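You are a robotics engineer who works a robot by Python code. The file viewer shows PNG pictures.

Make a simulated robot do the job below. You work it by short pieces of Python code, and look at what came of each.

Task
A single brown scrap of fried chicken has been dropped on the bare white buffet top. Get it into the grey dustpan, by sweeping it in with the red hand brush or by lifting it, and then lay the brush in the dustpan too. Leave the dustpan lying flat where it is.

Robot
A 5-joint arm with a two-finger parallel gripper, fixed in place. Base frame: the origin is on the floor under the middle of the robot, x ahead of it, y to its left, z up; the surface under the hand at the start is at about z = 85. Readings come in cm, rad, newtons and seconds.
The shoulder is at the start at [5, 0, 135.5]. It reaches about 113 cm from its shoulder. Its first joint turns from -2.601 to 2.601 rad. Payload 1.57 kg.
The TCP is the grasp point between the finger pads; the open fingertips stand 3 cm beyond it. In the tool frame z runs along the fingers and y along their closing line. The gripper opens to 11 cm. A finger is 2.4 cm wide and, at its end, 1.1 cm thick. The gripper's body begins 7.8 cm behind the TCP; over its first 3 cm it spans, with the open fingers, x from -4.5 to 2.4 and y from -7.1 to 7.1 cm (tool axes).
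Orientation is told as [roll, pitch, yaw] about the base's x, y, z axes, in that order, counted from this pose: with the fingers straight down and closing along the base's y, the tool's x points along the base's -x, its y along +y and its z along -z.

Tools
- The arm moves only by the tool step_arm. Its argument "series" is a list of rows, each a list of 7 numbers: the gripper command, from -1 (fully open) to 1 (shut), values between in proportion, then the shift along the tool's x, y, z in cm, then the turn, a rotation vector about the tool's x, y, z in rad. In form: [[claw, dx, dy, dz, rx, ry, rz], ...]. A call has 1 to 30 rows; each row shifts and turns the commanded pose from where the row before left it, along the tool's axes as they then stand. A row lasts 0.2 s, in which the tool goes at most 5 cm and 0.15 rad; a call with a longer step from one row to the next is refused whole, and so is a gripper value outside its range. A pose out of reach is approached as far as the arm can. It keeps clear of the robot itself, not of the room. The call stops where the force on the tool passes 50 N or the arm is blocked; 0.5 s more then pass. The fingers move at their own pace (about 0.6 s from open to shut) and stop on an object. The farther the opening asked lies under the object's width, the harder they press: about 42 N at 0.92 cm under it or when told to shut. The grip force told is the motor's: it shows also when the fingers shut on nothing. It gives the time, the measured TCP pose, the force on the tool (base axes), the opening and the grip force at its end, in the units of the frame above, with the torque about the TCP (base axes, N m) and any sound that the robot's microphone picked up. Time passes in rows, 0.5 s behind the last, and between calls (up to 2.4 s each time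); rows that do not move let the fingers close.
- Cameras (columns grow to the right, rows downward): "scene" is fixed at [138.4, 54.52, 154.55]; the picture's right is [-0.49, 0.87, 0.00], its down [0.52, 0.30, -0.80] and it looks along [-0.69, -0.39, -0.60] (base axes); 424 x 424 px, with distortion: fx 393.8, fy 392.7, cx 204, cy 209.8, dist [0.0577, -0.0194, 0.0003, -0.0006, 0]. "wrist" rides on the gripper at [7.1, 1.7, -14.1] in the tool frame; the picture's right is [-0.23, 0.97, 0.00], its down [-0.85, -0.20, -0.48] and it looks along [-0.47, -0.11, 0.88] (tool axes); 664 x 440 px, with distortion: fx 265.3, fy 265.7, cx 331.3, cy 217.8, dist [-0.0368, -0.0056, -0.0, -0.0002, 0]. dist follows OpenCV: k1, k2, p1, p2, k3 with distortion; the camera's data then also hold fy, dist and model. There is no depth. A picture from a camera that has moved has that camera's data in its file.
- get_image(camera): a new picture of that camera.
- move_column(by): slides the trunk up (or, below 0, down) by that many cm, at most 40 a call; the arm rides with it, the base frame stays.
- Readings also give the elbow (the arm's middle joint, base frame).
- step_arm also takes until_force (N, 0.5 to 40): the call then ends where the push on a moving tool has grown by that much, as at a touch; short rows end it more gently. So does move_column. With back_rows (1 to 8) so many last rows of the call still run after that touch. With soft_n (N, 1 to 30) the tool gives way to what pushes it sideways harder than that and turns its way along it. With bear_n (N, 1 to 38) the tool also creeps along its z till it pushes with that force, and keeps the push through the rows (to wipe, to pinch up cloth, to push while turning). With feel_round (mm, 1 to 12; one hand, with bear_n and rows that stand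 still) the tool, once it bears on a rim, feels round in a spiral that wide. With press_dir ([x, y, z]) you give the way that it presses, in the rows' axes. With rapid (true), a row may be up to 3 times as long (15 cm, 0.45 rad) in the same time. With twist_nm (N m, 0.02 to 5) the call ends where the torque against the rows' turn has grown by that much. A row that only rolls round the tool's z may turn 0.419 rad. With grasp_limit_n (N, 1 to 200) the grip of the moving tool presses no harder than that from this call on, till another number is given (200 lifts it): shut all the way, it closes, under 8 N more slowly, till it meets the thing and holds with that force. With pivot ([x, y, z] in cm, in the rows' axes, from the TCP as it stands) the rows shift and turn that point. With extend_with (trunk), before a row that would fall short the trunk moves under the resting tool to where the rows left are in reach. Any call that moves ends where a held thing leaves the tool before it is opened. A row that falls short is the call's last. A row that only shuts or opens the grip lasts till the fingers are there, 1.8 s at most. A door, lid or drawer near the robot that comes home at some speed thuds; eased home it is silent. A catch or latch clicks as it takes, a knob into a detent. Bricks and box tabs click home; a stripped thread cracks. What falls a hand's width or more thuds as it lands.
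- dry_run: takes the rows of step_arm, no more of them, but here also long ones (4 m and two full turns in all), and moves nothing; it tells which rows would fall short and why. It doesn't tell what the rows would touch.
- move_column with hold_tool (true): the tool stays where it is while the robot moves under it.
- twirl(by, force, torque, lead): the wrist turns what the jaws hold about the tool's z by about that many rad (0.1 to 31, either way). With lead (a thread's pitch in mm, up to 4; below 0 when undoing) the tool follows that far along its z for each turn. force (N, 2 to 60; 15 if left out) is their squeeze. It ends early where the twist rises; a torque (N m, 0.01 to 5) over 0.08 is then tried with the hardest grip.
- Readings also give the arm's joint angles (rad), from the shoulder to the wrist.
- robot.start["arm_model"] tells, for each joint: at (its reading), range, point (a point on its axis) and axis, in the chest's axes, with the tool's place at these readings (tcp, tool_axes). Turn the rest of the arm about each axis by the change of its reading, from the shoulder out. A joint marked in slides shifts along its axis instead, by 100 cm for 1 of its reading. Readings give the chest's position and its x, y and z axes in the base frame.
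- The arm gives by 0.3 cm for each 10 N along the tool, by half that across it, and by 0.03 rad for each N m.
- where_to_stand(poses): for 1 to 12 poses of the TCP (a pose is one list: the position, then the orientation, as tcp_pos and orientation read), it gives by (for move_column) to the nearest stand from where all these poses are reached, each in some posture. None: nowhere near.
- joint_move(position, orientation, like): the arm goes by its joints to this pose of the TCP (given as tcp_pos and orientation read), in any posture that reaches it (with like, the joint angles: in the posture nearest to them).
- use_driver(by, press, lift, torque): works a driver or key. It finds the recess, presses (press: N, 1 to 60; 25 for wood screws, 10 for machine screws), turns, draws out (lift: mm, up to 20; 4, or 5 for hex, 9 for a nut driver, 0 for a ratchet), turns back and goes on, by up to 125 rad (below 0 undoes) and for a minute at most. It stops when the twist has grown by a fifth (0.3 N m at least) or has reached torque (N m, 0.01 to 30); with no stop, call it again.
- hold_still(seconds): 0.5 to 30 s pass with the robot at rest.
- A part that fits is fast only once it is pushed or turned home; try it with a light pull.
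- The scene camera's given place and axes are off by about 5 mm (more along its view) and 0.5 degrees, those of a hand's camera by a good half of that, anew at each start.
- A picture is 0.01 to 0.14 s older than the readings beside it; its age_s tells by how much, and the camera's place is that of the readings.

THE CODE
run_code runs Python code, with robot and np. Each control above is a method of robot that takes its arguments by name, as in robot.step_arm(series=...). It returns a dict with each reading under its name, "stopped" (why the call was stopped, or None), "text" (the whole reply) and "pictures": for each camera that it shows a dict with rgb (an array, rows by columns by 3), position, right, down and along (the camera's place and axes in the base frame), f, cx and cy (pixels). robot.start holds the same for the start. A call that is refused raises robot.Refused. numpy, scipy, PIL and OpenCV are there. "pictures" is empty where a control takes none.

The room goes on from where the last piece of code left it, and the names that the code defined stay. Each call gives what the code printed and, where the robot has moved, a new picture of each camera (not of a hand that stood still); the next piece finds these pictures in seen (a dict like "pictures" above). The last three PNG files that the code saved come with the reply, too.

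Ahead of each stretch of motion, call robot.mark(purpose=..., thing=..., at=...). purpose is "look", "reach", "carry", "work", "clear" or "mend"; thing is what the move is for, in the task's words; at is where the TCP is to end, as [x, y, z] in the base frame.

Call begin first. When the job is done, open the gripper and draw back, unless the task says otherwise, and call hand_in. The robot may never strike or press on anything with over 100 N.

Request:
begin()

```text
The code runs in /workdir/runs/start0.
t: 0.0
tcp_pos: [74.69, -32.68, 111.7]
orientation: [0.0, -0.001, -0.002]
force: [0.3, 0.1, 1.1]
ft_torque: [-0.03, 0.01, -0.01]
grip_width: 11.0
gripper_force: 0.1
joint angles: [0.44, 0.0, 0.0, 0.251, 0.0, -1.571, -0.438]
elbow: [65.6, -28.31, 135.53]
trunk travel left (down, up): [-85.0, 12.0]
chest position: [0.04, -0.03, 135.54]
chest axes: [[1.0, -0.0002, -0.0001], [0.0002, 1.0, 0.0], [0.0001, 0.0, 1.0]]
at 0 s; pictures: scene, wrist
```

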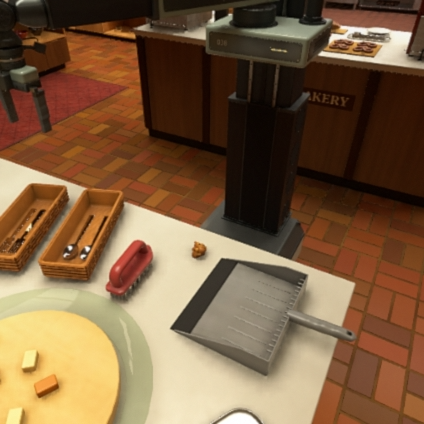

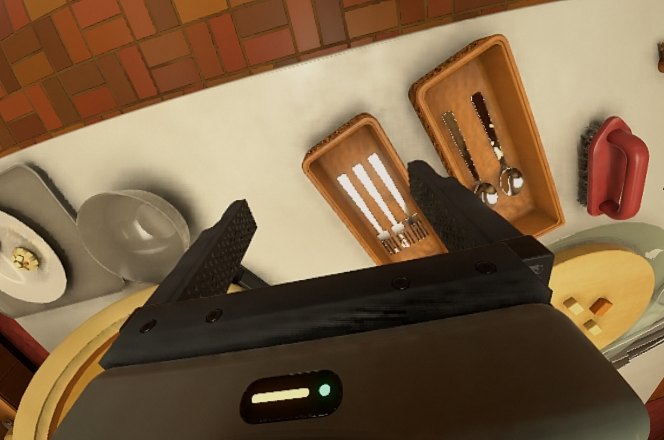

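```python
import numpy as np, cv2
from PIL import Image
S=robot.start
print({k:v for k,v in S.items() if k not in ('pictures','text')})
for c,p in S['pictures'].items():
    print(c,{k:v for k,v in p.items() if k!='rgb'})
def crop(p,x0,y0,x1,y1,s,name):
    im=Image.fromarray(p['rgb'][y0:y1,x0:x1]).resize(((x1-x0)*s,(y1-y0)*s),Image.BICUBIC)
    im.save(name)
crop(S['pictures']['scene'],90,210,370,400,5,'a.png')
crop(S['pictures']['wrist'],540,20,664,240,5,'b.png')
```

```text
{'stopped': None, 't': 0.0, 'tcp_pos': [74.69, -32.68, 111.7], 'orientation': [0.0, -0.001, -0.002], 'force': [0.3, 0.1, 1.1], 'ft_torque': [-0.03, 0.01, -0.01], 'grip_width': 11.0, 'gripper_force': 0.1, 'joint angles': [0.44, 0.0, 0.0, 0.251, 0.0, -1.571, -0.438], 'elbow': [65.6, -28.31, 135.53], 'trunk travel left (down, up)': [-85.0, 12.0], 'chest position': [0.04, -0.03, 135.54], 'chest axes': [[1.0, -0.0002, -0.0001], [0.0002, 1.0, 0.0], [0.0001, 0.0, 1.0]], 'arm_model': {'at': [0.43895, 0.00017, 0.0, 0.2508, -0.00017, -1.57062, -0.43878], 'range': [[-2.56563, 2.56563], [0.0, 0.0], [0.0, 0.0], [0.0, 0.38397], [-2.86234, 2.86234], [-2.00713, 2.00713], [-3.00197, 3.00197]], 'point': [[4.99, 0.0, -10.98], [4.99, 0.0, 0.02], [41.2, -17.0, 0.02], [65.72, -28.52, 0.02], [65.72, -28.52, 0.02], [74.77, -32.77, 0.02], [74.77, -32.77, -6.48]], 'axis': [[0.0001, 0.0, -1.0], [0.0, 0.0, 0.0], [0.0, 0.0, 0.0], [0.9052, -0.4251, 0.0001], [0.9052, -0.4251, 0.0001], [-0.4251, -0.9052, 0.0001], [0.0002, -0.0002, -1.0]], 'slides': [False, False, False, True, False, False, False], 'tcp': [74.77, -32.77, -23.78], 'tool_axes': [[-1.0, 0.0003, -0.0002], [0.0003, 1.0, -0.0002], [0.0002, -0.0002, -1.0]]}}
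scene {'position': array([138.4 ,  54.52, 154.55]), 'right': array([-0.4918,  0.8707,  0.    ]), 'down': array([ 0.5247,  0.2964, -0.798 ]), 'along': array([-0.6948, -0.3925, -0.6027]), 'f': 393.8, 'cx': 204.0, 'cy': 209.8, 'fy': 392.7, 'dist': array([ 0.0577, -0.0194,  0.0003, -0.0006,  0.    ]), 'model': 'radial', 'age_s': 0.069}
wrist {'position': array([ 67.63, -31.17, 125.88]), 'right': array([ 0.2277,  0.9737, -0.0012]), 'down': array([ 0.8553, -0.1995,  0.4783]), 'along': array([ 0.4655, -0.1099, -0.8782]), 'f': 265.3, 'cx': 331.3, 'cy': 217.8, 'fy': 265.7, 'dist': array([-0.0368, -0.0056, -0.    , -0.0002,  0.    ]), 'model': 'radial', 'age_s': 0.045}
at 0 s; pictures: a.png, b.png
```

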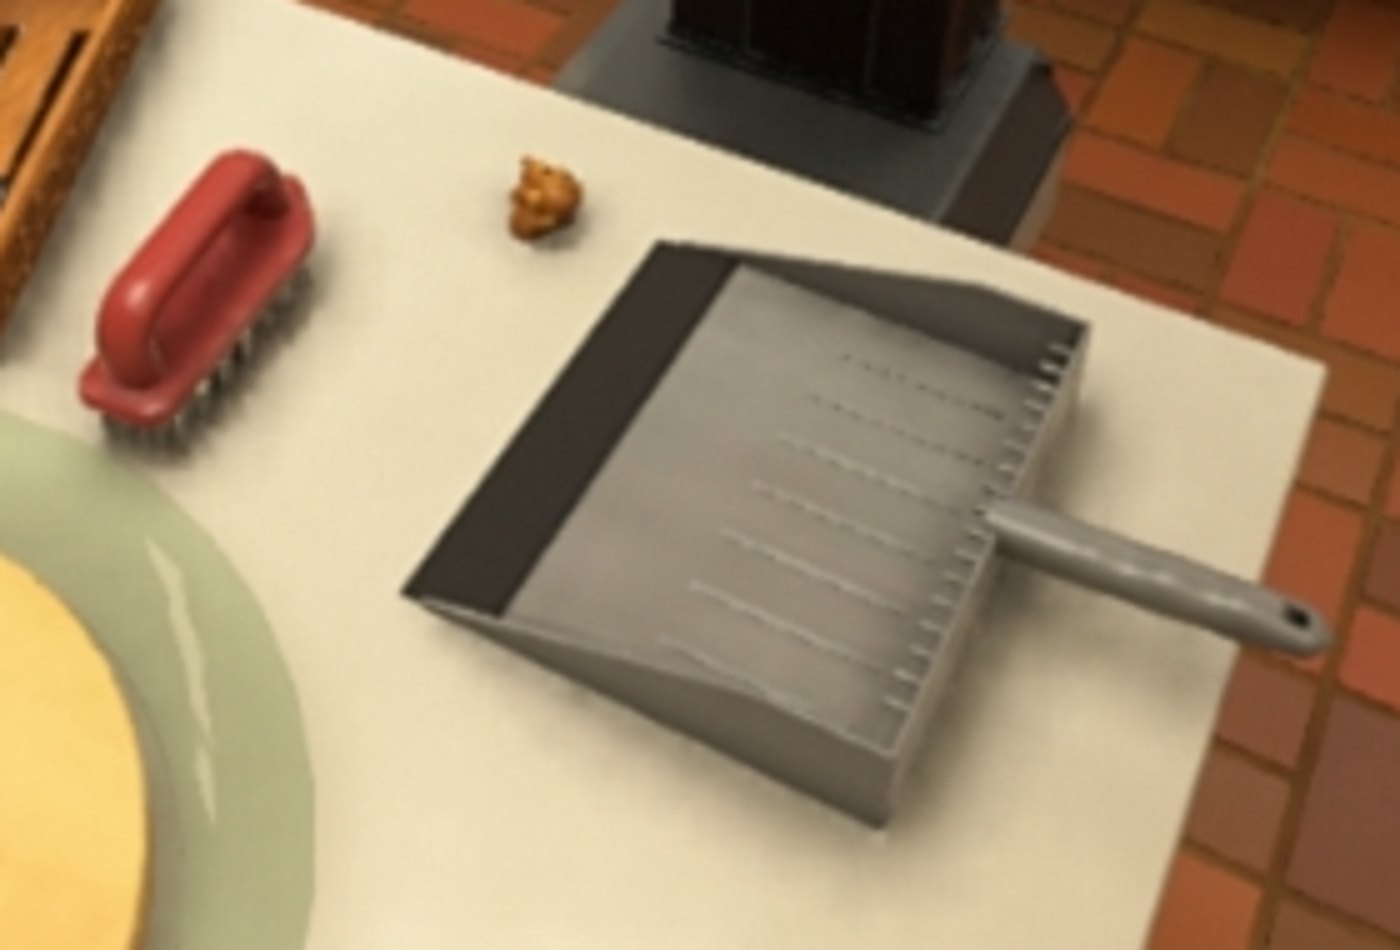

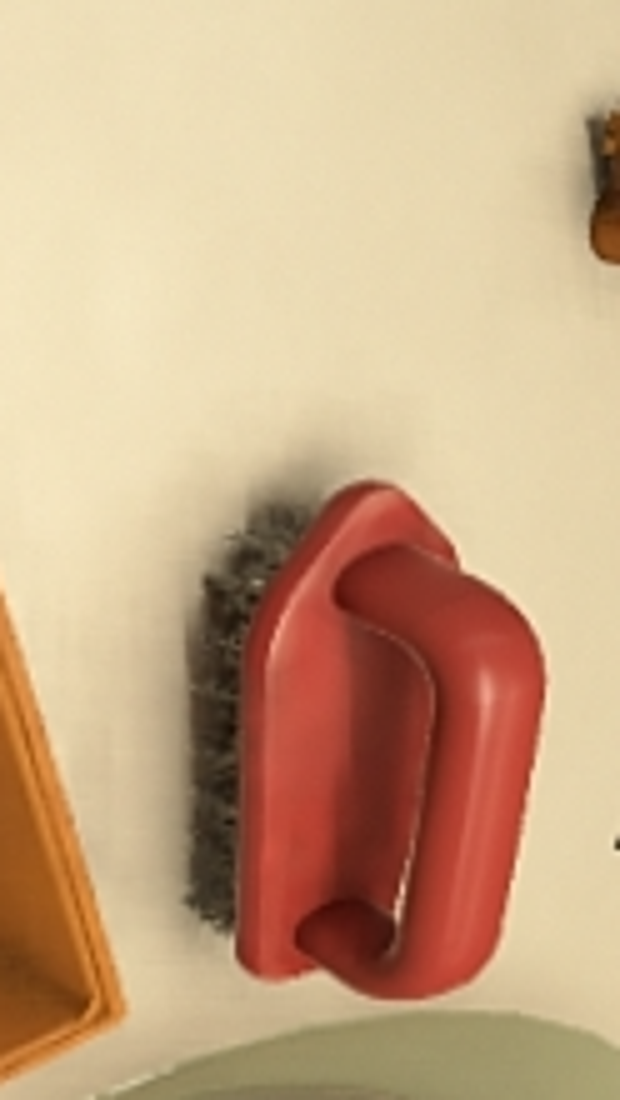

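```python
from scipy.spatial.transform import Rotation as Rot
def K(p): return np.array([[p['f'],0,p['cx']],[0,p['fy'],p['cy']],[0,0,1.]])
def ray(p,u,v):
    n=cv2.undistortPointsIter(np.array([[[u,v]]],float),K(p),np.array(p['dist']),None,None,(3,100,1e-9))[0,0]
    d=n[0]*p['right']+n[1]*p['down']+p['along']; return np.array(p['position']),d/np.linalg.norm(d)
def onz(p,u,v,z):
    o,d=ray(p,u,v); return o+d*(z-o[2])/d[2]
def proj(p,X):
    X=np.atleast_2d(X)-p['position']; C=np.c_[X@p['right'],X@p['down'],X@p['along']]
    return cv2.projectPoints(C,np.zeros(3),np.zeros(3),K(p),np.array(p['dist']))[0][:,0]
def tri(*obs):
    A=np.zeros((3,3));b=np.zeros(3);rs=[]
    for p,u,v in obs:
        o,d=ray(p,u,v);M=np.eye(3)-np.outer(d,d);A+=M;b+=M@o;rs.append((o,M))
    X=np.linalg.solve(A,b);return X.round(2),[round(float(np.linalg.norm(M@(X-o))),2) for o,M in rs]
sc=S['pictures']['scene'];w0=S['pictures']['wrist']
A=lambda u,v:(90+(u+.5)/5-.5,210+(v+.5)/5-.5)
B=lambda u,v:(540+(u+.5)/5-.5,20+(v+.5)/5-.5)
for n,uv,z in [('scrap',(545,200),86.3),('lip1',(660,242),85),('lip2',(402,592),85),('back2 bottom',(882,827),85),('back2top',(890,755),90),('back1top',(1087,325),90),('in1',(742,263),85.3),('in2',(505,615),85.3),('tablecorner',(1325,368),85),('edge',(300,3),85),('handle end',(1325,635),91),('brush tip',(290,178),89),('brush heel',(120,410),89),('hd1',(240,165),93),('hd2',(125,300),93)]:
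    print(n,onz(sc,*A(*uv),z).round(1))
print('lip2',tri((sc,*A(402,592)),(w0,*B(617,845))))
print('tip',tri((sc,*A(290,178)),(w0,*B(375,484))))
print('heel corner',tri((sc,*A(83,385)),(w0,*B(255,970))))
print('hd1',tri((sc,*A(240,175)),(w0,*B(490,660))))
print('hd2',tri((sc,*A(130,310)),(w0,*B(450,940))))
print('scrap',onz(w0,*B(620,190),86))
crop(sc,0,170,170,424,5,'a.png')
crop(w0,380,10,664,380,4,'b.png')
```

```text
scrap [75.  17.1 86.3]
lip1 [73.6 23.  85. ]
lip2 [97.4 23.2 85. ]
back2 bottom [97.2 44.6 85. ]
back2top [97.5 44.5 90. ]
back1top [73.6 44.2 90. ]
in1 [73.2 27.4 85.3]
in2 [96.5 27.7 85.3]
tablecorner [65.7 53.8 85. ]
edge [66.2 -4.5 85. ]
handle end [85.5 56.8 91. ]
brush tip [82.3  6.9 89. ]
brush heel [97.9  9.3 89. ]
hd1 [86.1  7.2 93. ]
hd2 [95.5  8.2 93. ]
lip2 (array([97.23, 23.34, 84.98]), [0.22, 0.22])
tip (array([81.14,  6.48, 88.23]), [0.48, 0.48])
heel corner (array([96.91,  6.51, 88.17]), [0.25, 0.25])
hd1 (array([85.39,  7.19, 92.13]), [0.56, 0.56])
hd2 (array([94.62,  8.51, 92.09]), [0.74, 0.74])
scrap [74.21484131 16.0125885  86.        ]
at 0 s; pictures: a.png, b.png
```

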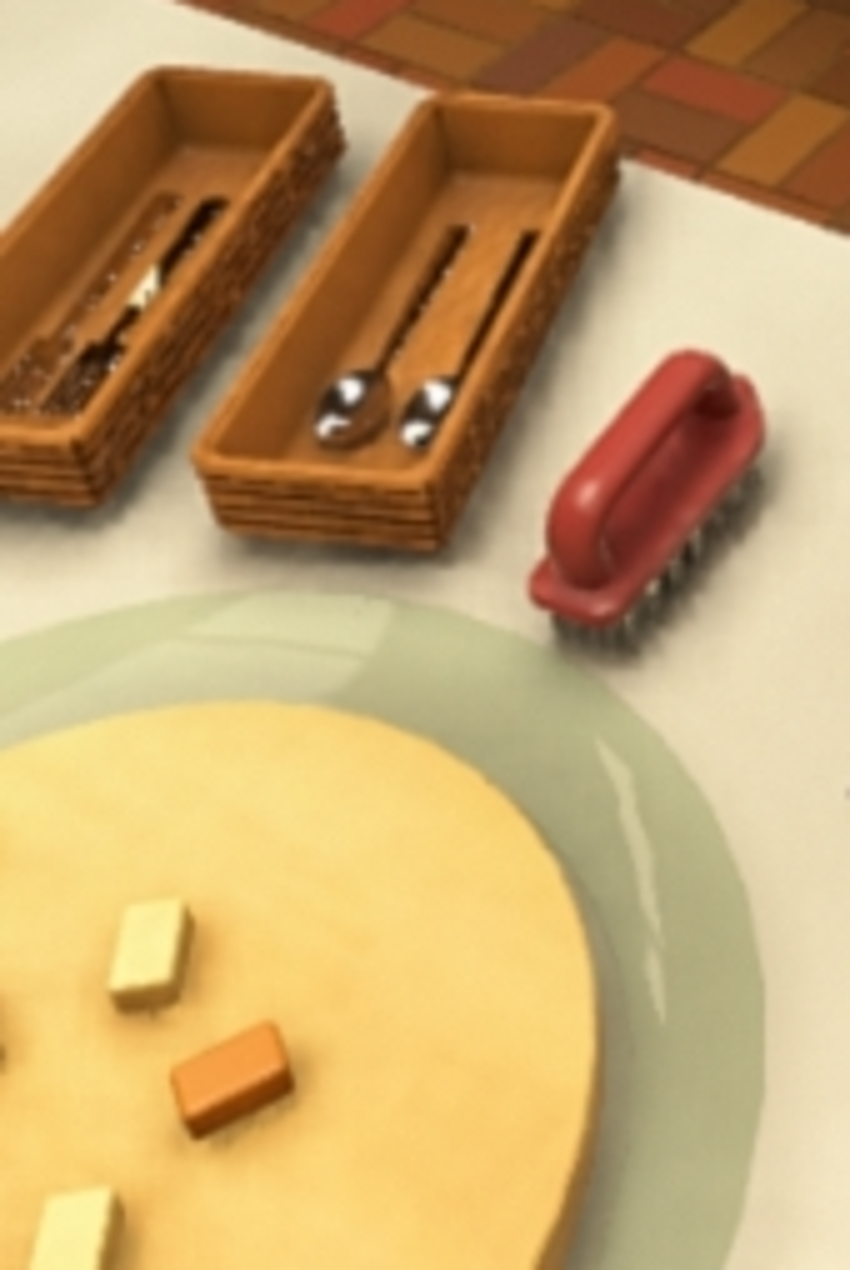

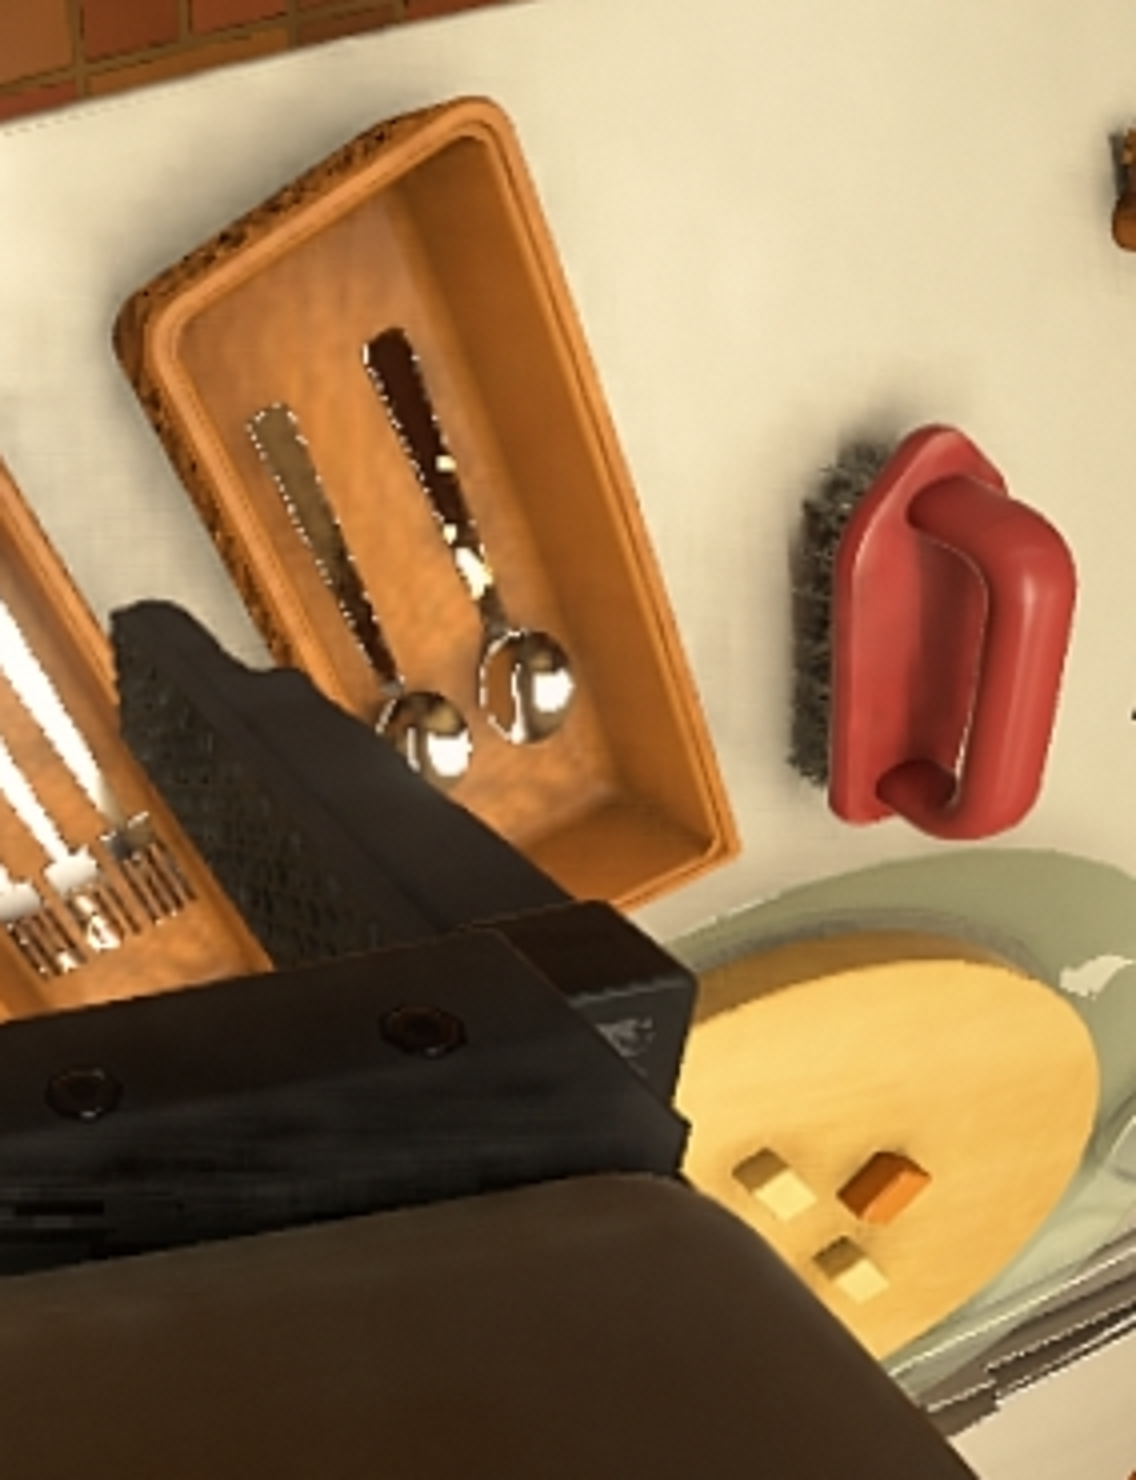

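```python
R0=np.diag([-1.,1,-1])
def Rof(o): return Rot.from_euler('xyz',o).as_matrix()@R0
def rows_to(p0,o0,wps,step=4.0,rstep=0.12):
    # wps: list of (pos, ori, grip[, step])
    rows=[];p=np.array(p0,float);R=Rof(o0)
    for w in wps:
        p1=np.array(w[0],float);R1=Rof(w[1]);g=w[2];st=w[3] if len(w)>3 else step
        rv=Rot.from_matrix(R.T@R1).as_rotvec()
        n=max(1,int(np.ceil(np.linalg.norm(p1-p)/st)),int(np.ceil(np.linalg.norm(rv)/rstep)))
        d=(p1-p)/n
        for i in range(n):
            rows.append([g,*(R.T@d),*(rv/n)]);R=R@Rot.from_rotvec(rv/n).as_matrix()
        p=p1
    return [[float(x) for x in r] for r in rows]
r=rows_to(S['tcp_pos'],S['orientation'],[([75,17,101],[0,0,0],-1)])
print(robot.dry_run(series=r)['text'])
r=rows_to(S['tcp_pos'],S['orientation'],[([75,17,111.7],[0,0,0],-1),([75,17,88.5],[0,0,0],-1)])
print(robot.dry_run(series=r)['text'])
print(robot.where_to_stand(poses=[[75,17,88.5,0,0,0],[79,40,90,0,0,0],[90,8,92,0,0,0],[87,34,93,0,0,0]])['text'])
print(robot.where_to_stand(poses=[[75,17,88.5,0,0,0],[75,17,100,0,0,0]])['text'])
```

```text
would fall short: row 1, 2, 3, 4, 5, 6, 7, 8, 9, 10, 11, 12, 13 (row 1: the arm can't take that pose from this posture; short by 2.9 cm and 0.0 rad; no clear posture reaches the last pose from here; with extend_with the robot looks for a place from which the rows are in reach)
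would fall short: row 14, 15, 16, 17, 18, 19 (row 14: the arm can't take that pose from this posture; short by 3.6 cm and 0.0 rad; no clear posture reaches the last pose from here; with extend_with the robot looks for a place from which the rows are in reach)
by: None
by: None
at 0 s; pictures: scene, wrist
```

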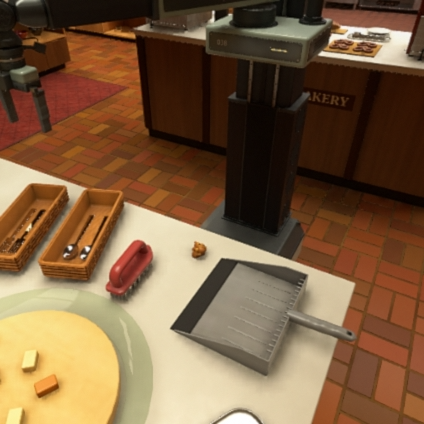

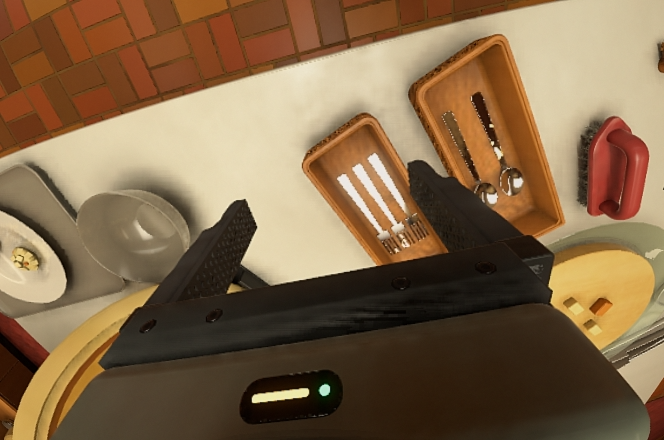

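```python
def show(r):
    print({k:r.get(k) for k in ('stopped','t','tcp_pos','orientation','force','grip_width','gripper_force','joint angles')})
    if 'sound' in r: print(r['sound'])
robot.mark(purpose='reach',thing='scrap of fried chicken',at=[75,17,88.4])
rows=rows_to(S['tcp_pos'],S['orientation'],[([75,17,111.7],[0,0,0],-0.35)])
cur=robot.step_arm(series=rows);print(cur['text'])
w1=robot.get_image(camera='wrist')['pictures']['wrist']
uv=proj(w1,[75,17,86.3])[0];print(uv)
u,v=int(uv[0]),int(uv[1])
crop(w1,u-40,v-40,u+40,v+40,10,'a.png');print(u-40,v-40)
```

```text
t: 1.3
tcp_pos: [74.99, -18.21, 111.74]
orientation: [-0.005, 0.002, -0.001]
force: [0.5, 0.4, -0.6]
ft_torque: [0.01, 0.01, -0.01]
grip_width: 7.4
gripper_force: 0.0
joint angles: [0.253, 0.0, 0.0, 0.202, -0.003, -1.571, -0.253]
elbow: [65.15, -15.47, 135.72]
out of reach, approached as far as the arm can: row 4 (row 4: the arm can't take that pose from this posture; short by 1.0 cm and 0.0 rad)
joints allow a turn about the tool's z of: [3.142, -2.618]
trunk travel left (down, up): [-85.0, 12.0]
chest position: [0.04, -0.06, 135.54]
chest axes: [[1.0, -0.0002, -0.0001], [0.0002, 1.0, 0.0002], [0.0001, -0.0002, 1.0]]
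[581.97811832  74.31283236]
541 34
at 1 s; pictures: scene, wrist, a.png
```

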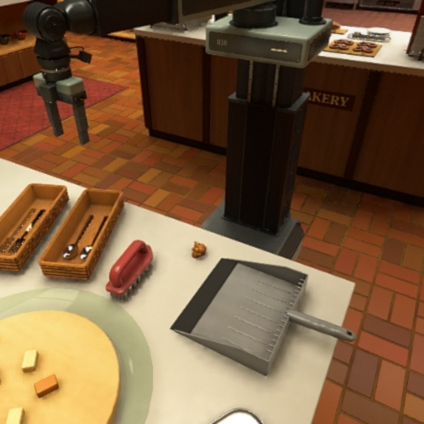

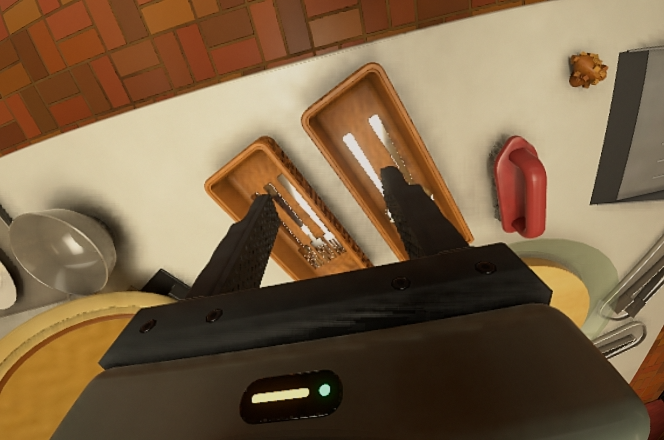

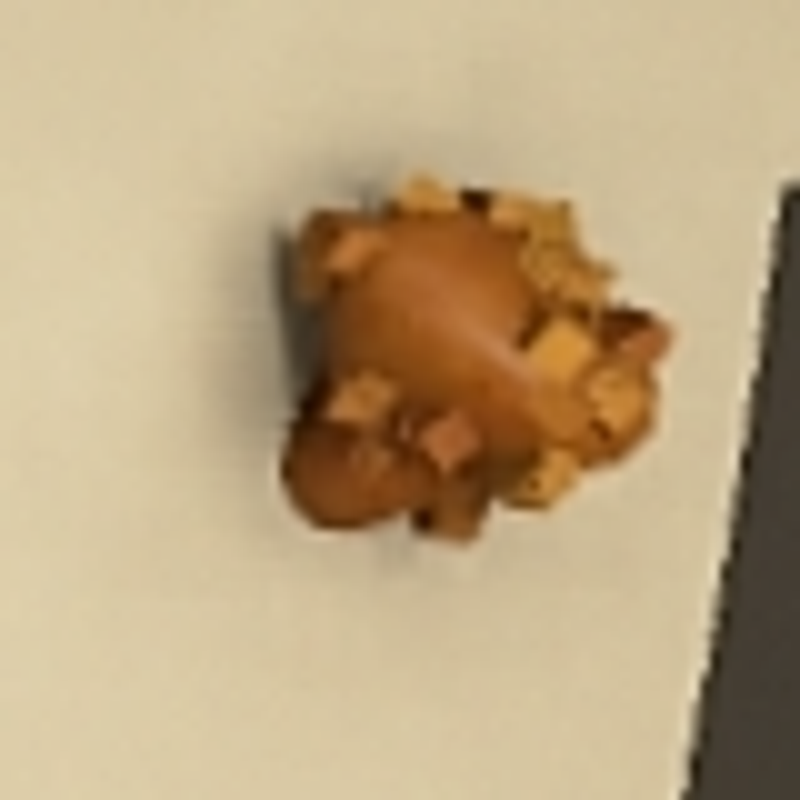

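```python
print(np.round(rows[:2],4))
print(tri((sc,*A(545,200)),(w1,541+45,34+36)))
for st in (4,3,2):
    r=rows_to(cur['tcp_pos'],cur['orientation'],[([75,17,111.74],[0,0,0],-0.35)],step=st)
    print(st,robot.dry_run(series=r)['text'])
for dz in (-0.06,-0.03,0,0.03,0.06,0.1):
    r=[[-0.35,0,3.9,dz,0,0,0]]*9
    print(dz,robot.dry_run(series=r)['text'])
```

```text
[[-3.5000e-01 -1.6200e-02  3.8216e+00  0.0000e+00 -0.0000e+00  1.0000e-04
  -2.0000e-04]
 [-3.5000e-01 -1.6800e-02  3.8216e+00  0.0000e+00 -0.0000e+00  1.0000e-04
  -2.0000e-04]]
(array([74.72, 17.25, 86.32]), [0.28, 0.28])
4 would fall short: row 5 (row 5: the arm can't take that pose from this posture; short by 1.1 cm and 0.0 rad; another posture of the arm reaches the last pose; with extend_with the robot looks for a place from which the rows are in reach)
3 would fall short: row 5 (row 5: the arm can't take that pose from this posture; short by 1.1 cm and 0.0 rad; another posture of the arm reaches the last pose; with extend_with the robot looks for a place from which the rows are in reach)
2 would fall short: row 5, 14 (row 5: the arm can't take that pose from this posture; short by 1.1 cm and 0.0 rad; another posture of the arm reaches the last pose; with extend_with the robot looks for a place from which the rows are in reach)
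-0.06 every row is in reach
-0.03 every row is in reach
0 would fall short: row 5 (row 5: the arm can't take that pose from this posture; short by 4.2 cm and 0.0 rad; no clear posture reaches the last pose from here; with extend_with the robot looks for a place from which the rows are in reach)
0.03 would fall short: row 3, 6 (row 3: the arm can't take that pose from this posture; short by 1.0 cm and 0.0 rad; no clear posture reaches the last pose from here; with extend_with the robot looks for a place from which the rows are in reach)
0.06 would fall short: row 3, 5 (row 3: the arm can't take that pose from this posture; short by 2.8 cm and 0.0 rad; no clear posture reaches the last pose from here; with extend_with the robot looks for a place from which the rows are in reach)
0.1 would fall short: row 3, 5, 9 (row 3: the arm can't take that pose from this posture; short by 3.8 cm and 0.0 rad; no clear posture reaches the last pose from here; with extend_with the robot looks for a place from which the rows are in reach)
at 1 s; pictures: scene, wrist
```

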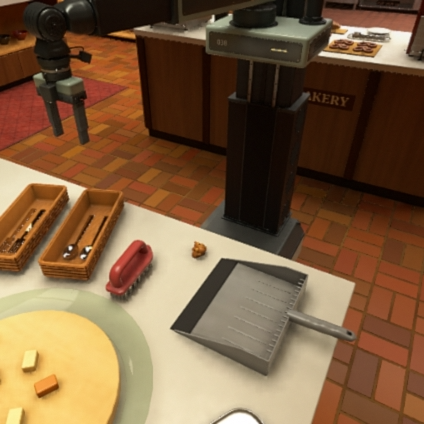

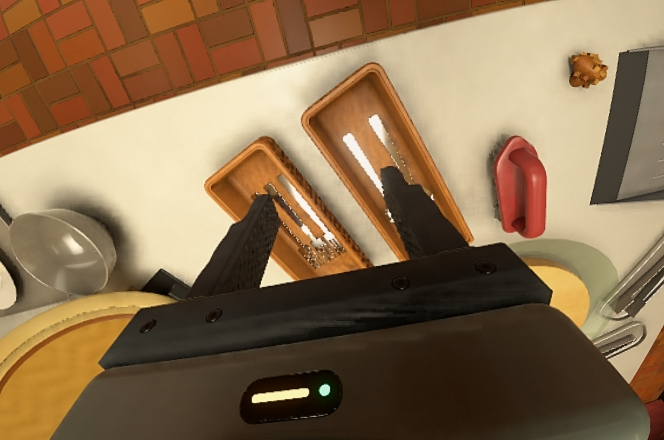

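```python
def plan(cur,wps,step=4.0,dzs=(0.1,0.15,0.05,0.2,0.25,0.3,0.0,0.4)):
    # wps: (x,y,yaw,grip[,step]) level moves
    for dz in dzs:
        z=cur['tcp_pos'][2]+dz
        W=[([w[0],w[1],z],[0,0,w[2]],w[3],*(w[4:5])) for w in wps]
        r=rows_to(cur['tcp_pos'],cur['orientation'],W,step=step)
        t=robot.dry_run(series=r)['text']
        if 'every row is in reach' in t:
            print('dz',dz,len(r),'rows');return r
        print(dz,t)
    raise RuntimeError('no plan')
rows=plan(cur,[(74.7,17.2,0,-0.35)])
cur=robot.step_arm(series=rows);print(cur['text'])
w2=robot.get_image(camera='wrist')['pictures']['wrist']
def ortho(p,x0,x1,y0,y1,z,s,name=None,grid=1):
    xs=np.arange(x0,x1,1/s);ys=np.arange(y0,y1,1/s)
    X,Y=np.meshgrid(xs,ys,indexing='ij')
    uv=proj(p,np.c_[X.ravel(),Y.ravel(),np.full(X.size,z)]).reshape(*X.shape,2).astype(np.float32)
    im=cv2.remap(p['rgb'],uv[...,0],uv[...,1],cv2.INTER_CUBIC).copy()
    for x in np.arange(np.ceil(x0),x1,grid):
        r=int(round((x-x0)*s));cv2.line(im,(0,r),(12,r),(0,0,255),1);cv2.putText(im,f'{x:g}',(14,r+4),0,0.4,(0,0,255),1)
    for y in np.arange(np.ceil(y0),y1,grid):
        c=int(round((y-y0)*s));cv2.line(im,(c,0),(c,12),(0,0,255),1);cv2.putText(im,f'{y:g}',(c-8,24),0,0.4,(0,0,255),1)
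    for x in np.arange(np.ceil(x0),x1,grid):
        for y in np.arange(np.ceil(y0),y1,grid):
            cv2.circle(im,(int(round((y-y0)*s)),int(round((x-x0)*s))),1,(0,0,255),-1)
    if name: Image.fromarray(im).save(name)
    return im
ortho(w2,69,81,11,25,86.3,60,'a.png');
```

```text
dz 0.1 9 rows
t: 2.3
tcp_pos: [74.68, -10.39, 111.63]
orientation: [-0.003, 0.002, 0.001]
force: [0.1, 0.5, -0.7]
ft_torque: [0.03, 0.0, 0.0]
grip_width: 7.4
gripper_force: 0.0
joint angles: [0.148, 0.0, 0.0, 0.185, -0.002, -1.571, -0.147]
elbow: [64.94, -8.65, 135.63]
out of reach, approached as far as the arm can: row 3 (row 3: the arm can't take that pose from this posture; short by 3.8 cm and 0.0 rad)
joints allow a turn about the tool's z of: [3.142, -2.793]
trunk travel left (down, up): [-85.0, 12.0]
chest position: [0.04, -0.05, 135.54]
chest axes: [[1.0, -0.0002, -0.0001], [0.0002, 1.0, 0.0002], [0.0001, -0.0002, 1.0]]
at 2 s; pictures: scene, wrist, a.png
```

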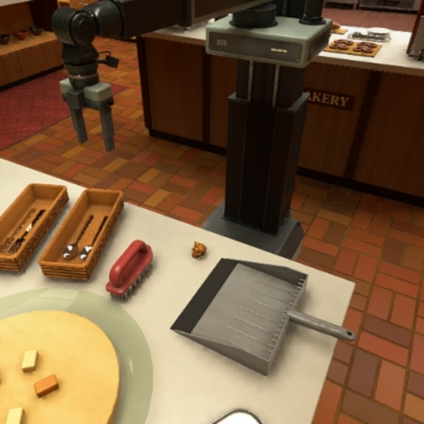

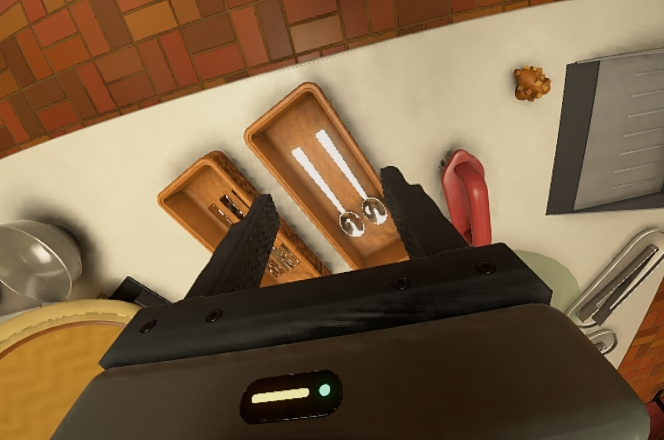

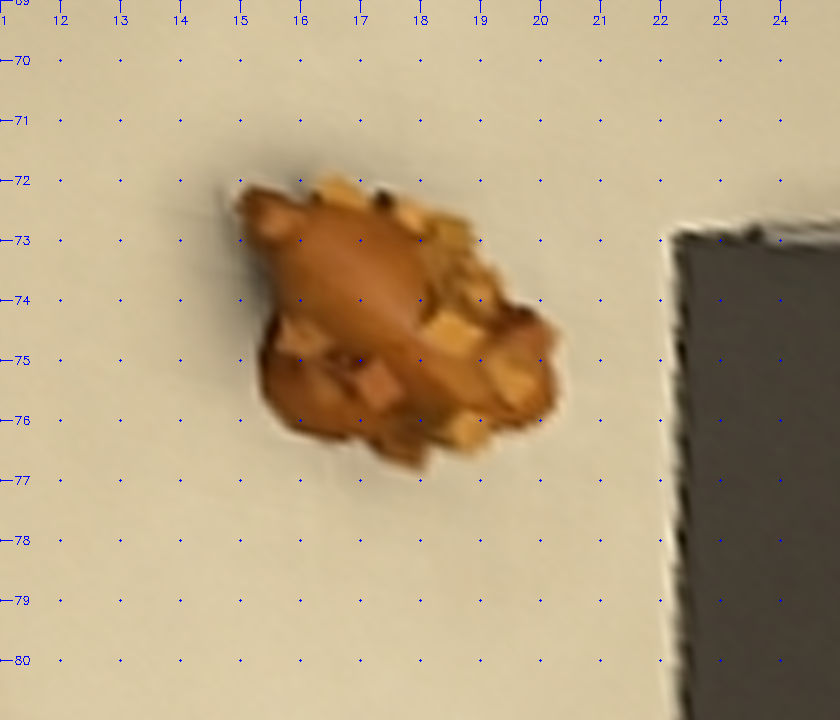

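```python
for dz in (-0.3,-0.2,-0.1,0,0.1,0.15,0.2,0.3,0.4,0.5,0.6,0.8,1.0,1.5,2):
    p=np.array(cur['tcp_pos'])
    W=[([74.7,p[1]+3.9,p[2]+dz],[0,0,0],-0.35),([74.7,17.2,p[2]+dz],[0,0,0],-0.35)]
    r=rows_to(cur['tcp_pos'],cur['orientation'],W)
    print(dz,robot.dry_run(series=r)['text'][:150])
for z in (111.5,111.7,111.8,112,112.5):
    print(z,robot.where_to_stand(poses=[[74.7,17.2,z,0,0,0]])['text'])
print(robot.where_to_stand(poses=[[74.7,17.2,88.4,0,0,0]])['text'])
```

```text
-0.3 would fall short: row 1, 3 (row 1: the arm can't take that pose from this posture; short by 2.0 cm and 0.0 rad; no clear posture reaches the last pose
-0.2 would fall short: row 1, 3 (row 1: the arm can't take that pose from this posture; short by 1.0 cm and 0.0 rad; no clear posture reaches the last pose
-0.1 would fall short: row 3 (row 3: the arm can't take that pose from this posture; short by 3.8 cm and 0.0 rad; no clear posture reaches the last pose fr
0 would fall short: row 3 (row 3: the arm can't take that pose from this posture; short by 1.9 cm and 0.0 rad; no clear posture reaches the last pose fr
0.1 would fall short: row 4 (row 4: the arm can't take that pose from this posture; short by 1.1 cm and 0.0 rad; no clear posture reaches the last pose fr
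0.15 would fall short: row 5 (row 5: the arm can't take that pose from this posture; short by 3.2 cm and 0.0 rad; no clear posture reaches the last pose fr
0.2 would fall short: row 5 (row 5: the arm can't take that pose from this posture; short by 2.1 cm and 0.0 rad; no clear posture reaches the last pose fr
0.3 every row is in reach
0.4 would fall short: row 1, 3 (row 1: the arm can't take that pose from this posture; short by 1.0 cm and 0.0 rad; another posture of the arm reaches the
0.5 would fall short: row 1, 3 (row 1: the arm can't take that pose from this posture; short by 2.0 cm and 0.0 rad; another posture of the arm reaches the
0.6 would fall short: row 1, 3 (row 1: the arm can't take that pose from this posture; short by 2.8 cm and 0.0 rad; no clear posture reaches the last pose
0.8 would fall short: row 1, 3 (row 1: the arm can't take that pose from this posture; short by 3.0 cm and 0.0 rad; no clear posture reaches the last pose
1.0 would fall short: row 1, 2, 5 (row 1: the arm can't take that pose from this posture; short by 1.0 cm and 0.0 rad; no clear posture reaches the last p
1.5 would fall short: row 1, 2, 5 (row 1: the arm can't take that pose from this posture; short by 1.7 cm and 0.0 rad; no clear posture reaches the last p
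2 would fall short: row 1, 2, 5 (row 1: the arm can't take that pose from this posture; short by 1.9 cm and 0.0 rad; no clear posture reaches the last p
111.5 by: None
111.7 by: 0.0
111.8 by: 0.0
112 by: None
112.5 by: None
by: None
at 2 s; pictures: scene, wrist
```

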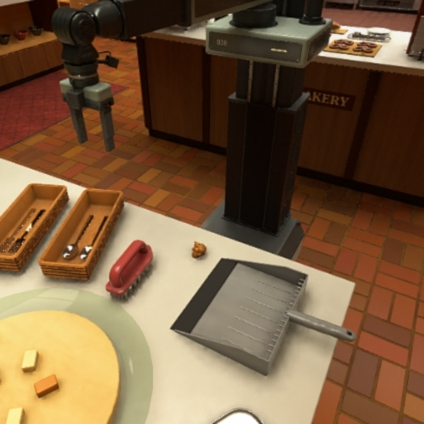

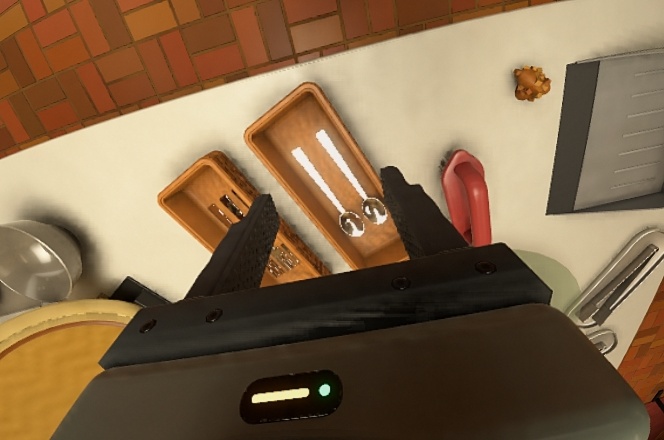

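```python
def like(x,y,yaw):
    a=np.arctan2(y,x-5.03);r=np.hypot(x-5.03,y)
    return [float(-a),0,0,float((r-77.09)/100+0.2508),0,-1.5708,float(a-yaw)]
def level(cur,x,y,yaw):
    z=cur['chest position'][2]-23.78
    return robot.joint_move(position=[float(x),float(y),float(z)],orientation=[0,0,float(yaw)],like=like(x,y,yaw))
print(like(74.68,-10.39,0))
robot.mark(purpose='reach',thing='scrap of fried chicken',at=[74.5,17.3,88.4])
cur=level(cur,74.5,17.3,0.6);print(cur['text'])
w3=robot.get_image(camera='wrist')['pictures']['wrist']
ortho(w3,69,81,11,25,86.3,60,'a.png');
ortho(w3,68,102,0,48,85,20,'b.png',grid=2);
```

```text
[0.1480824599148732, 0, 0, 0.18410697241649066, 0, -1.5708, -0.1480824599148732]
t: 3.8
tcp_pos: [74.37, 17.38, 111.79]
orientation: [-0.001, 0.004, 0.601]
force: [-0.9, 0.0, 1.1]
ft_torque: [-0.01, -0.01, -0.01]
grip_width: 7.4
gripper_force: 0.1
joint angles: [-0.246, 0.0, 0.0, 0.197, -0.003, -1.574, -0.354]
elbow: [64.51, 14.86, 135.6]
trunk travel left (down, up): [-85.0, 12.0]
chest position: [0.03, -0.04, 135.54]
chest axes: [[1.0, -0.0002, 0.0], [0.0002, 1.0, 0.0001], [0.0, -0.0001, 1.0]]
at 4 s; pictures: scene, wrist, a.png, b.png
```

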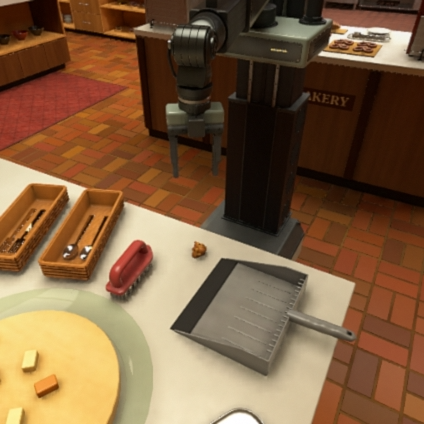

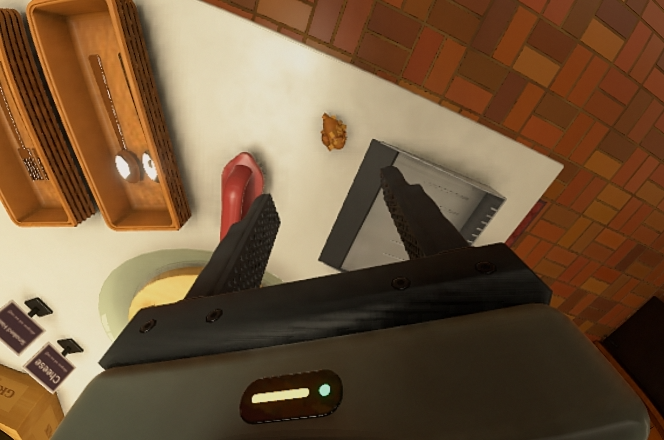

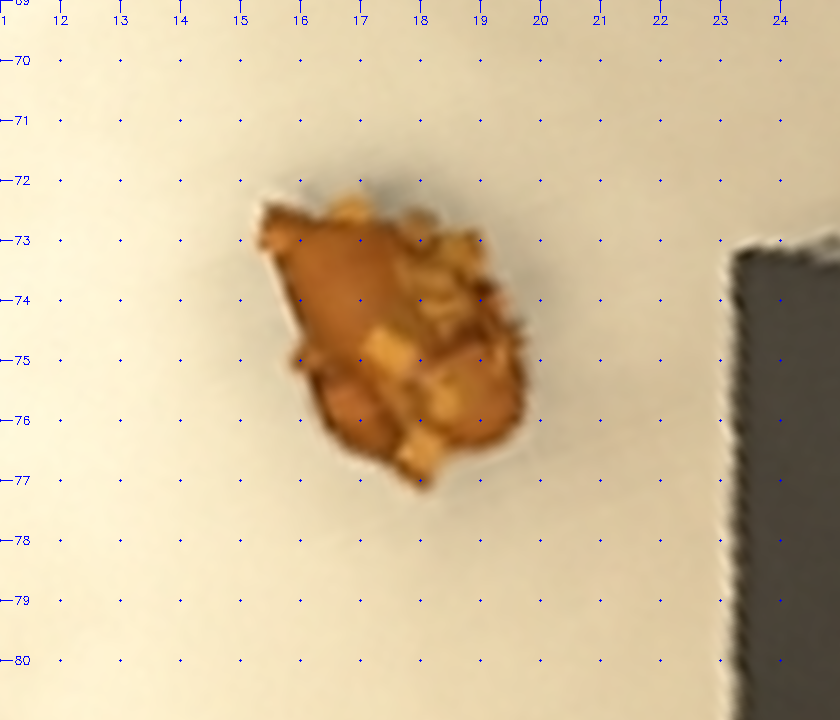

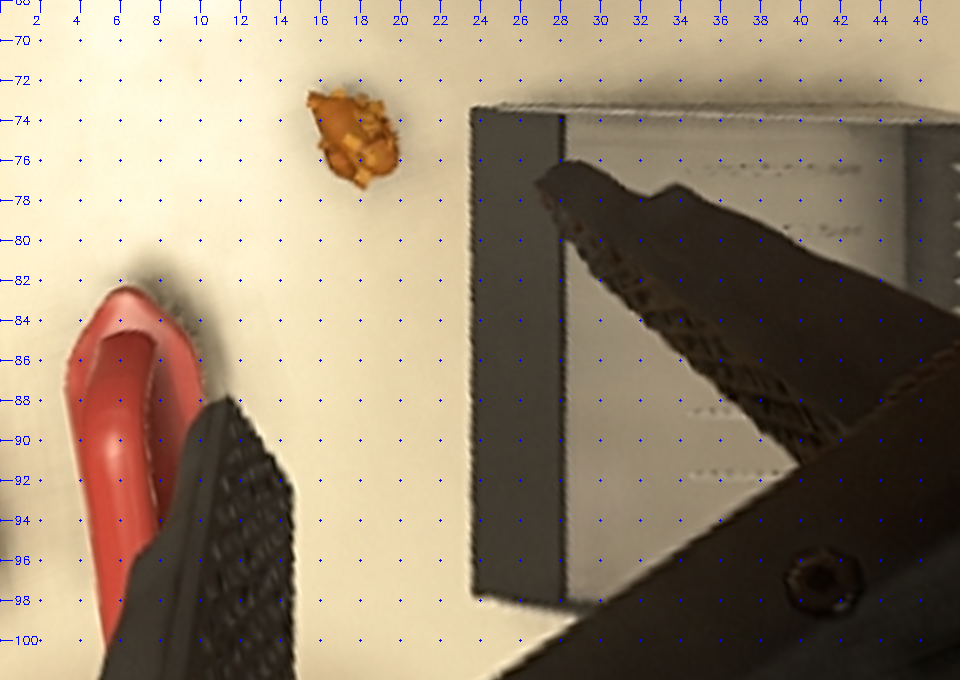

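```python
crop(w1,600,35,640,75,16,'t1.png');crop(w2,550,45,590,85,16,'t2.png');crop(w3,355,120,395,160,16,'t3.png')
crop(w1,575,180,615,220,16,'t4.png');crop(w2,530,190,570,230,16,'t5.png');crop(w3,300,240,340,280,16,'t6.png')
Image.fromarray(np.vstack([np.hstack([np.array(Image.open(f't{i}.png')) for i in r]) for r in ((1,2,3),(4,5,6))])).save('a.png')
import os
for i in range(1,7): os.remove(f't{i}.png')
def o2uv(p,x,y,z): return proj(p,[x,y,z])[0]
print('crumb top',tri((w2,*o2uv(w2,74.5,18.5,86.3)),(w3,*o2uv(w3,74.8,17.5,86.3))))
print('crumb 2',tri((w2,*o2uv(w2,76.2,18.8,86.3)),(w3,*o2uv(w3,76.5,18.05,86.3))))
print('lip',tri((w2,*o2uv(w2,72.9,22.2,86.3)),(w3,*o2uv(w3,73.2,23.25,86.3))))
```

```text
crumb top (array([74.36, 17.39, 87.93]), [0.15, 0.15])
crumb 2 (array([76.08, 17.95, 87.55]), [0.15, 0.15])
lip (array([73.3 , 23.63, 84.49]), [0.15, 0.15])
at 4 s; pictures: a.png
```

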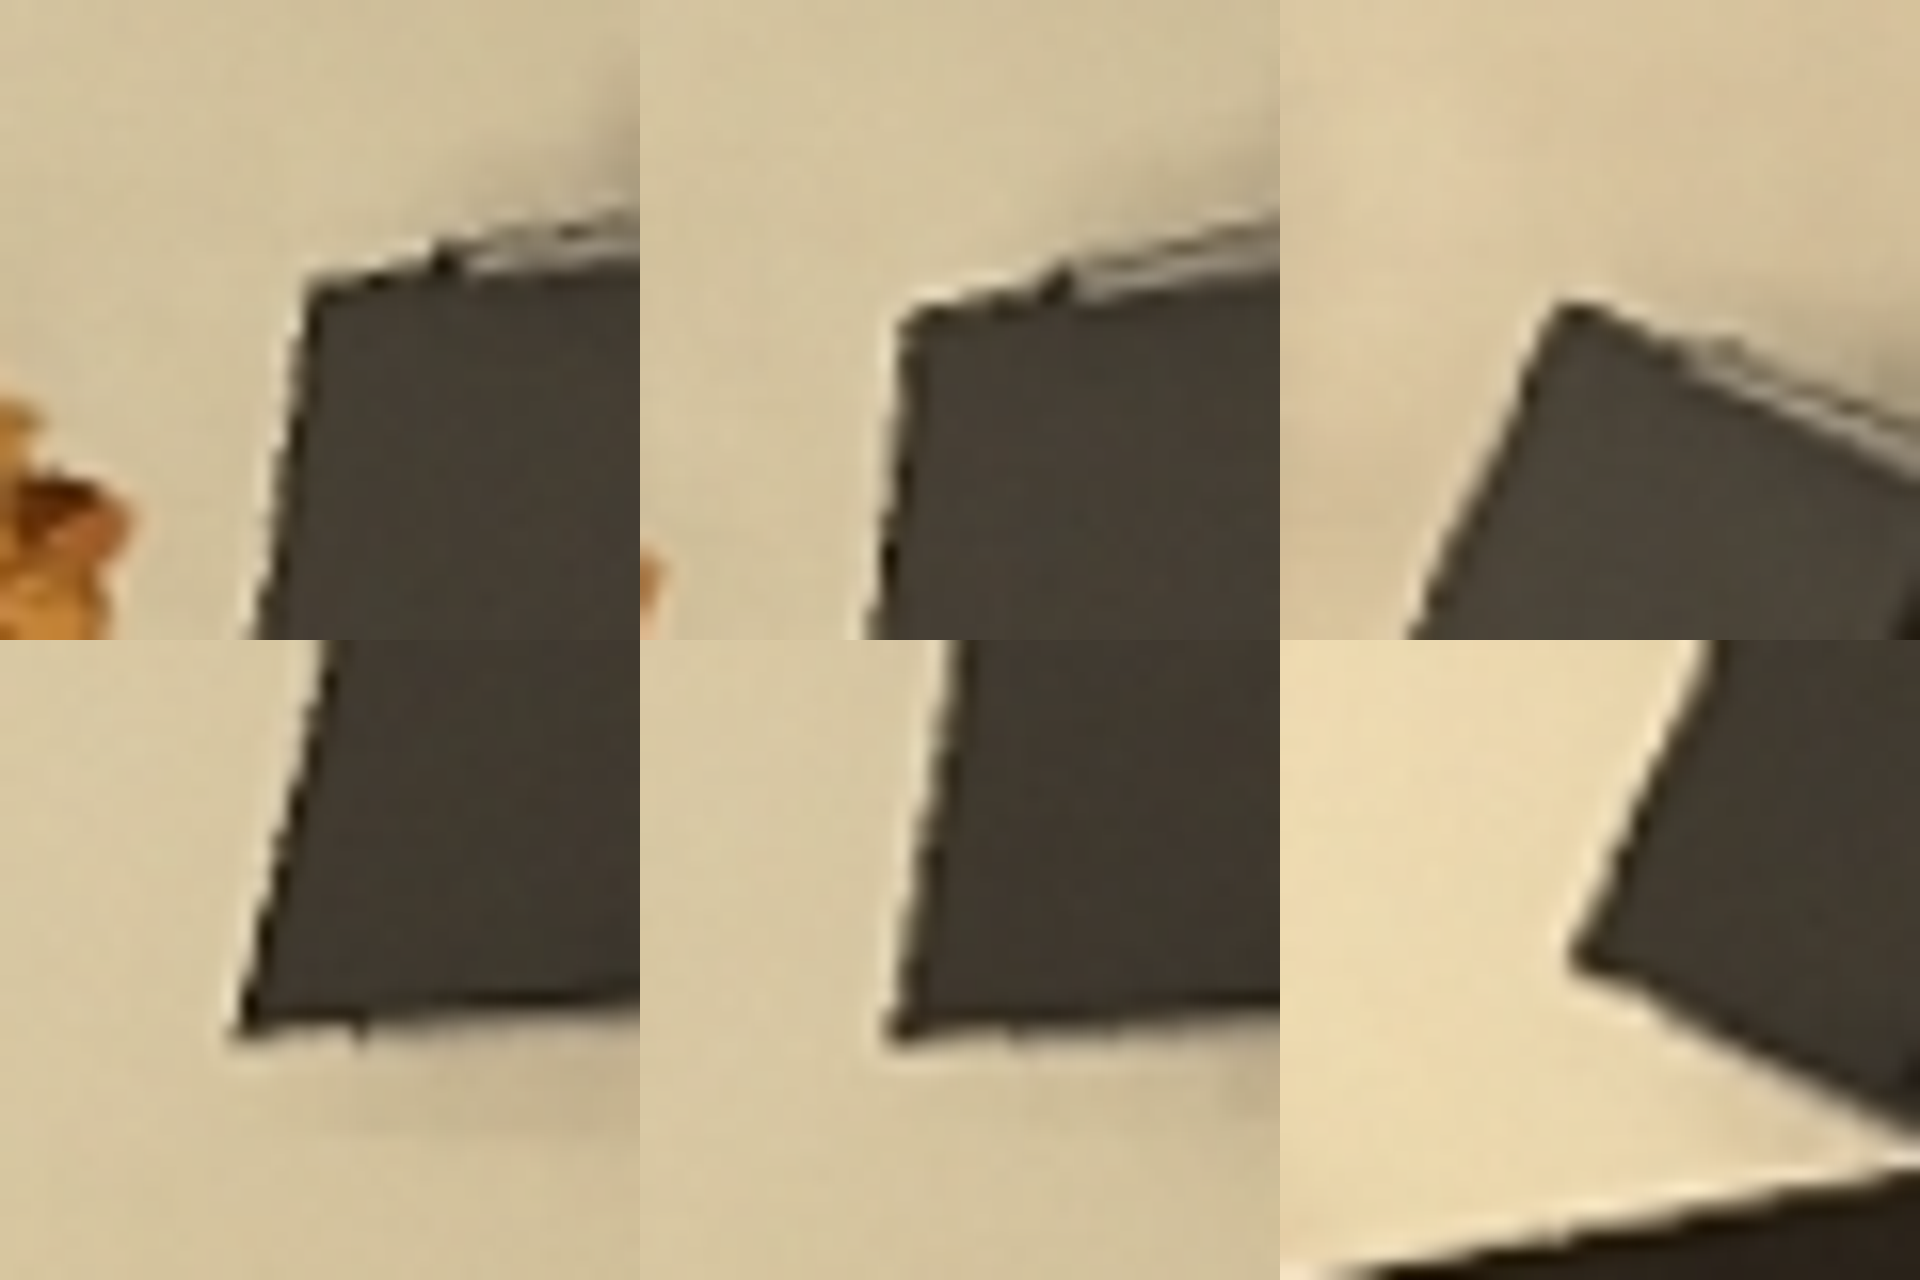

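```python
C=lambda x0,y0,u,v:(x0+(u+.5)/16-.5,y0+(v+.5)/16-.5)
print(tri((w1,*C(600,35,308,285)),(w2,*C(550,45,900-640,315)),(w3,*C(355,120,1560-1280,293)),(sc,*A(660,242))))
print(tri((w1,*C(575,180,232,1042-640)),(w2,*C(530,190,887-640,1045-640)),(w3,*C(300,240,1565-1280,968-640)),(sc,*A(402,592))))
cur=robot.move_column(by=88.5-cur['tcp_pos'][2]);print(cur['text'])
w4=robot.get_image(camera='wrist')['pictures']['wrist']
crop(w4,230,130,430,300,5,'a.png')
```

```text
(array([73.27, 23.26, 84.98]), [0.16, 0.21, 0.22, 0.4])
(array([97.47, 23.41, 85.13]), [0.07, 0.2, 0.24, 0.12])
t: 6.8
tcp_pos: [74.62, 17.22, 88.42]
orientation: [0.002, 0.003, 0.599]
force: [0.6, 0.0, 0.2]
ft_torque: [-0.01, 0.01, 0.02]
grip_width: 7.4
gripper_force: 0.1
joint angles: [-0.244, 0.0, 0.0, 0.197, 0.0, -1.574, -0.354]
elbow: [64.95, 14.94, 112.38]
trunk travel left (down, up): [-61.7, 35.3]
chest position: [-0.06, -0.02, 112.33]
chest axes: [[1.0, -0.0001, -0.0001], [0.0001, 1.0, 0.0], [0.0001, 0.0, 1.0]]
at 7 s; pictures: scene, wrist, a.png
```

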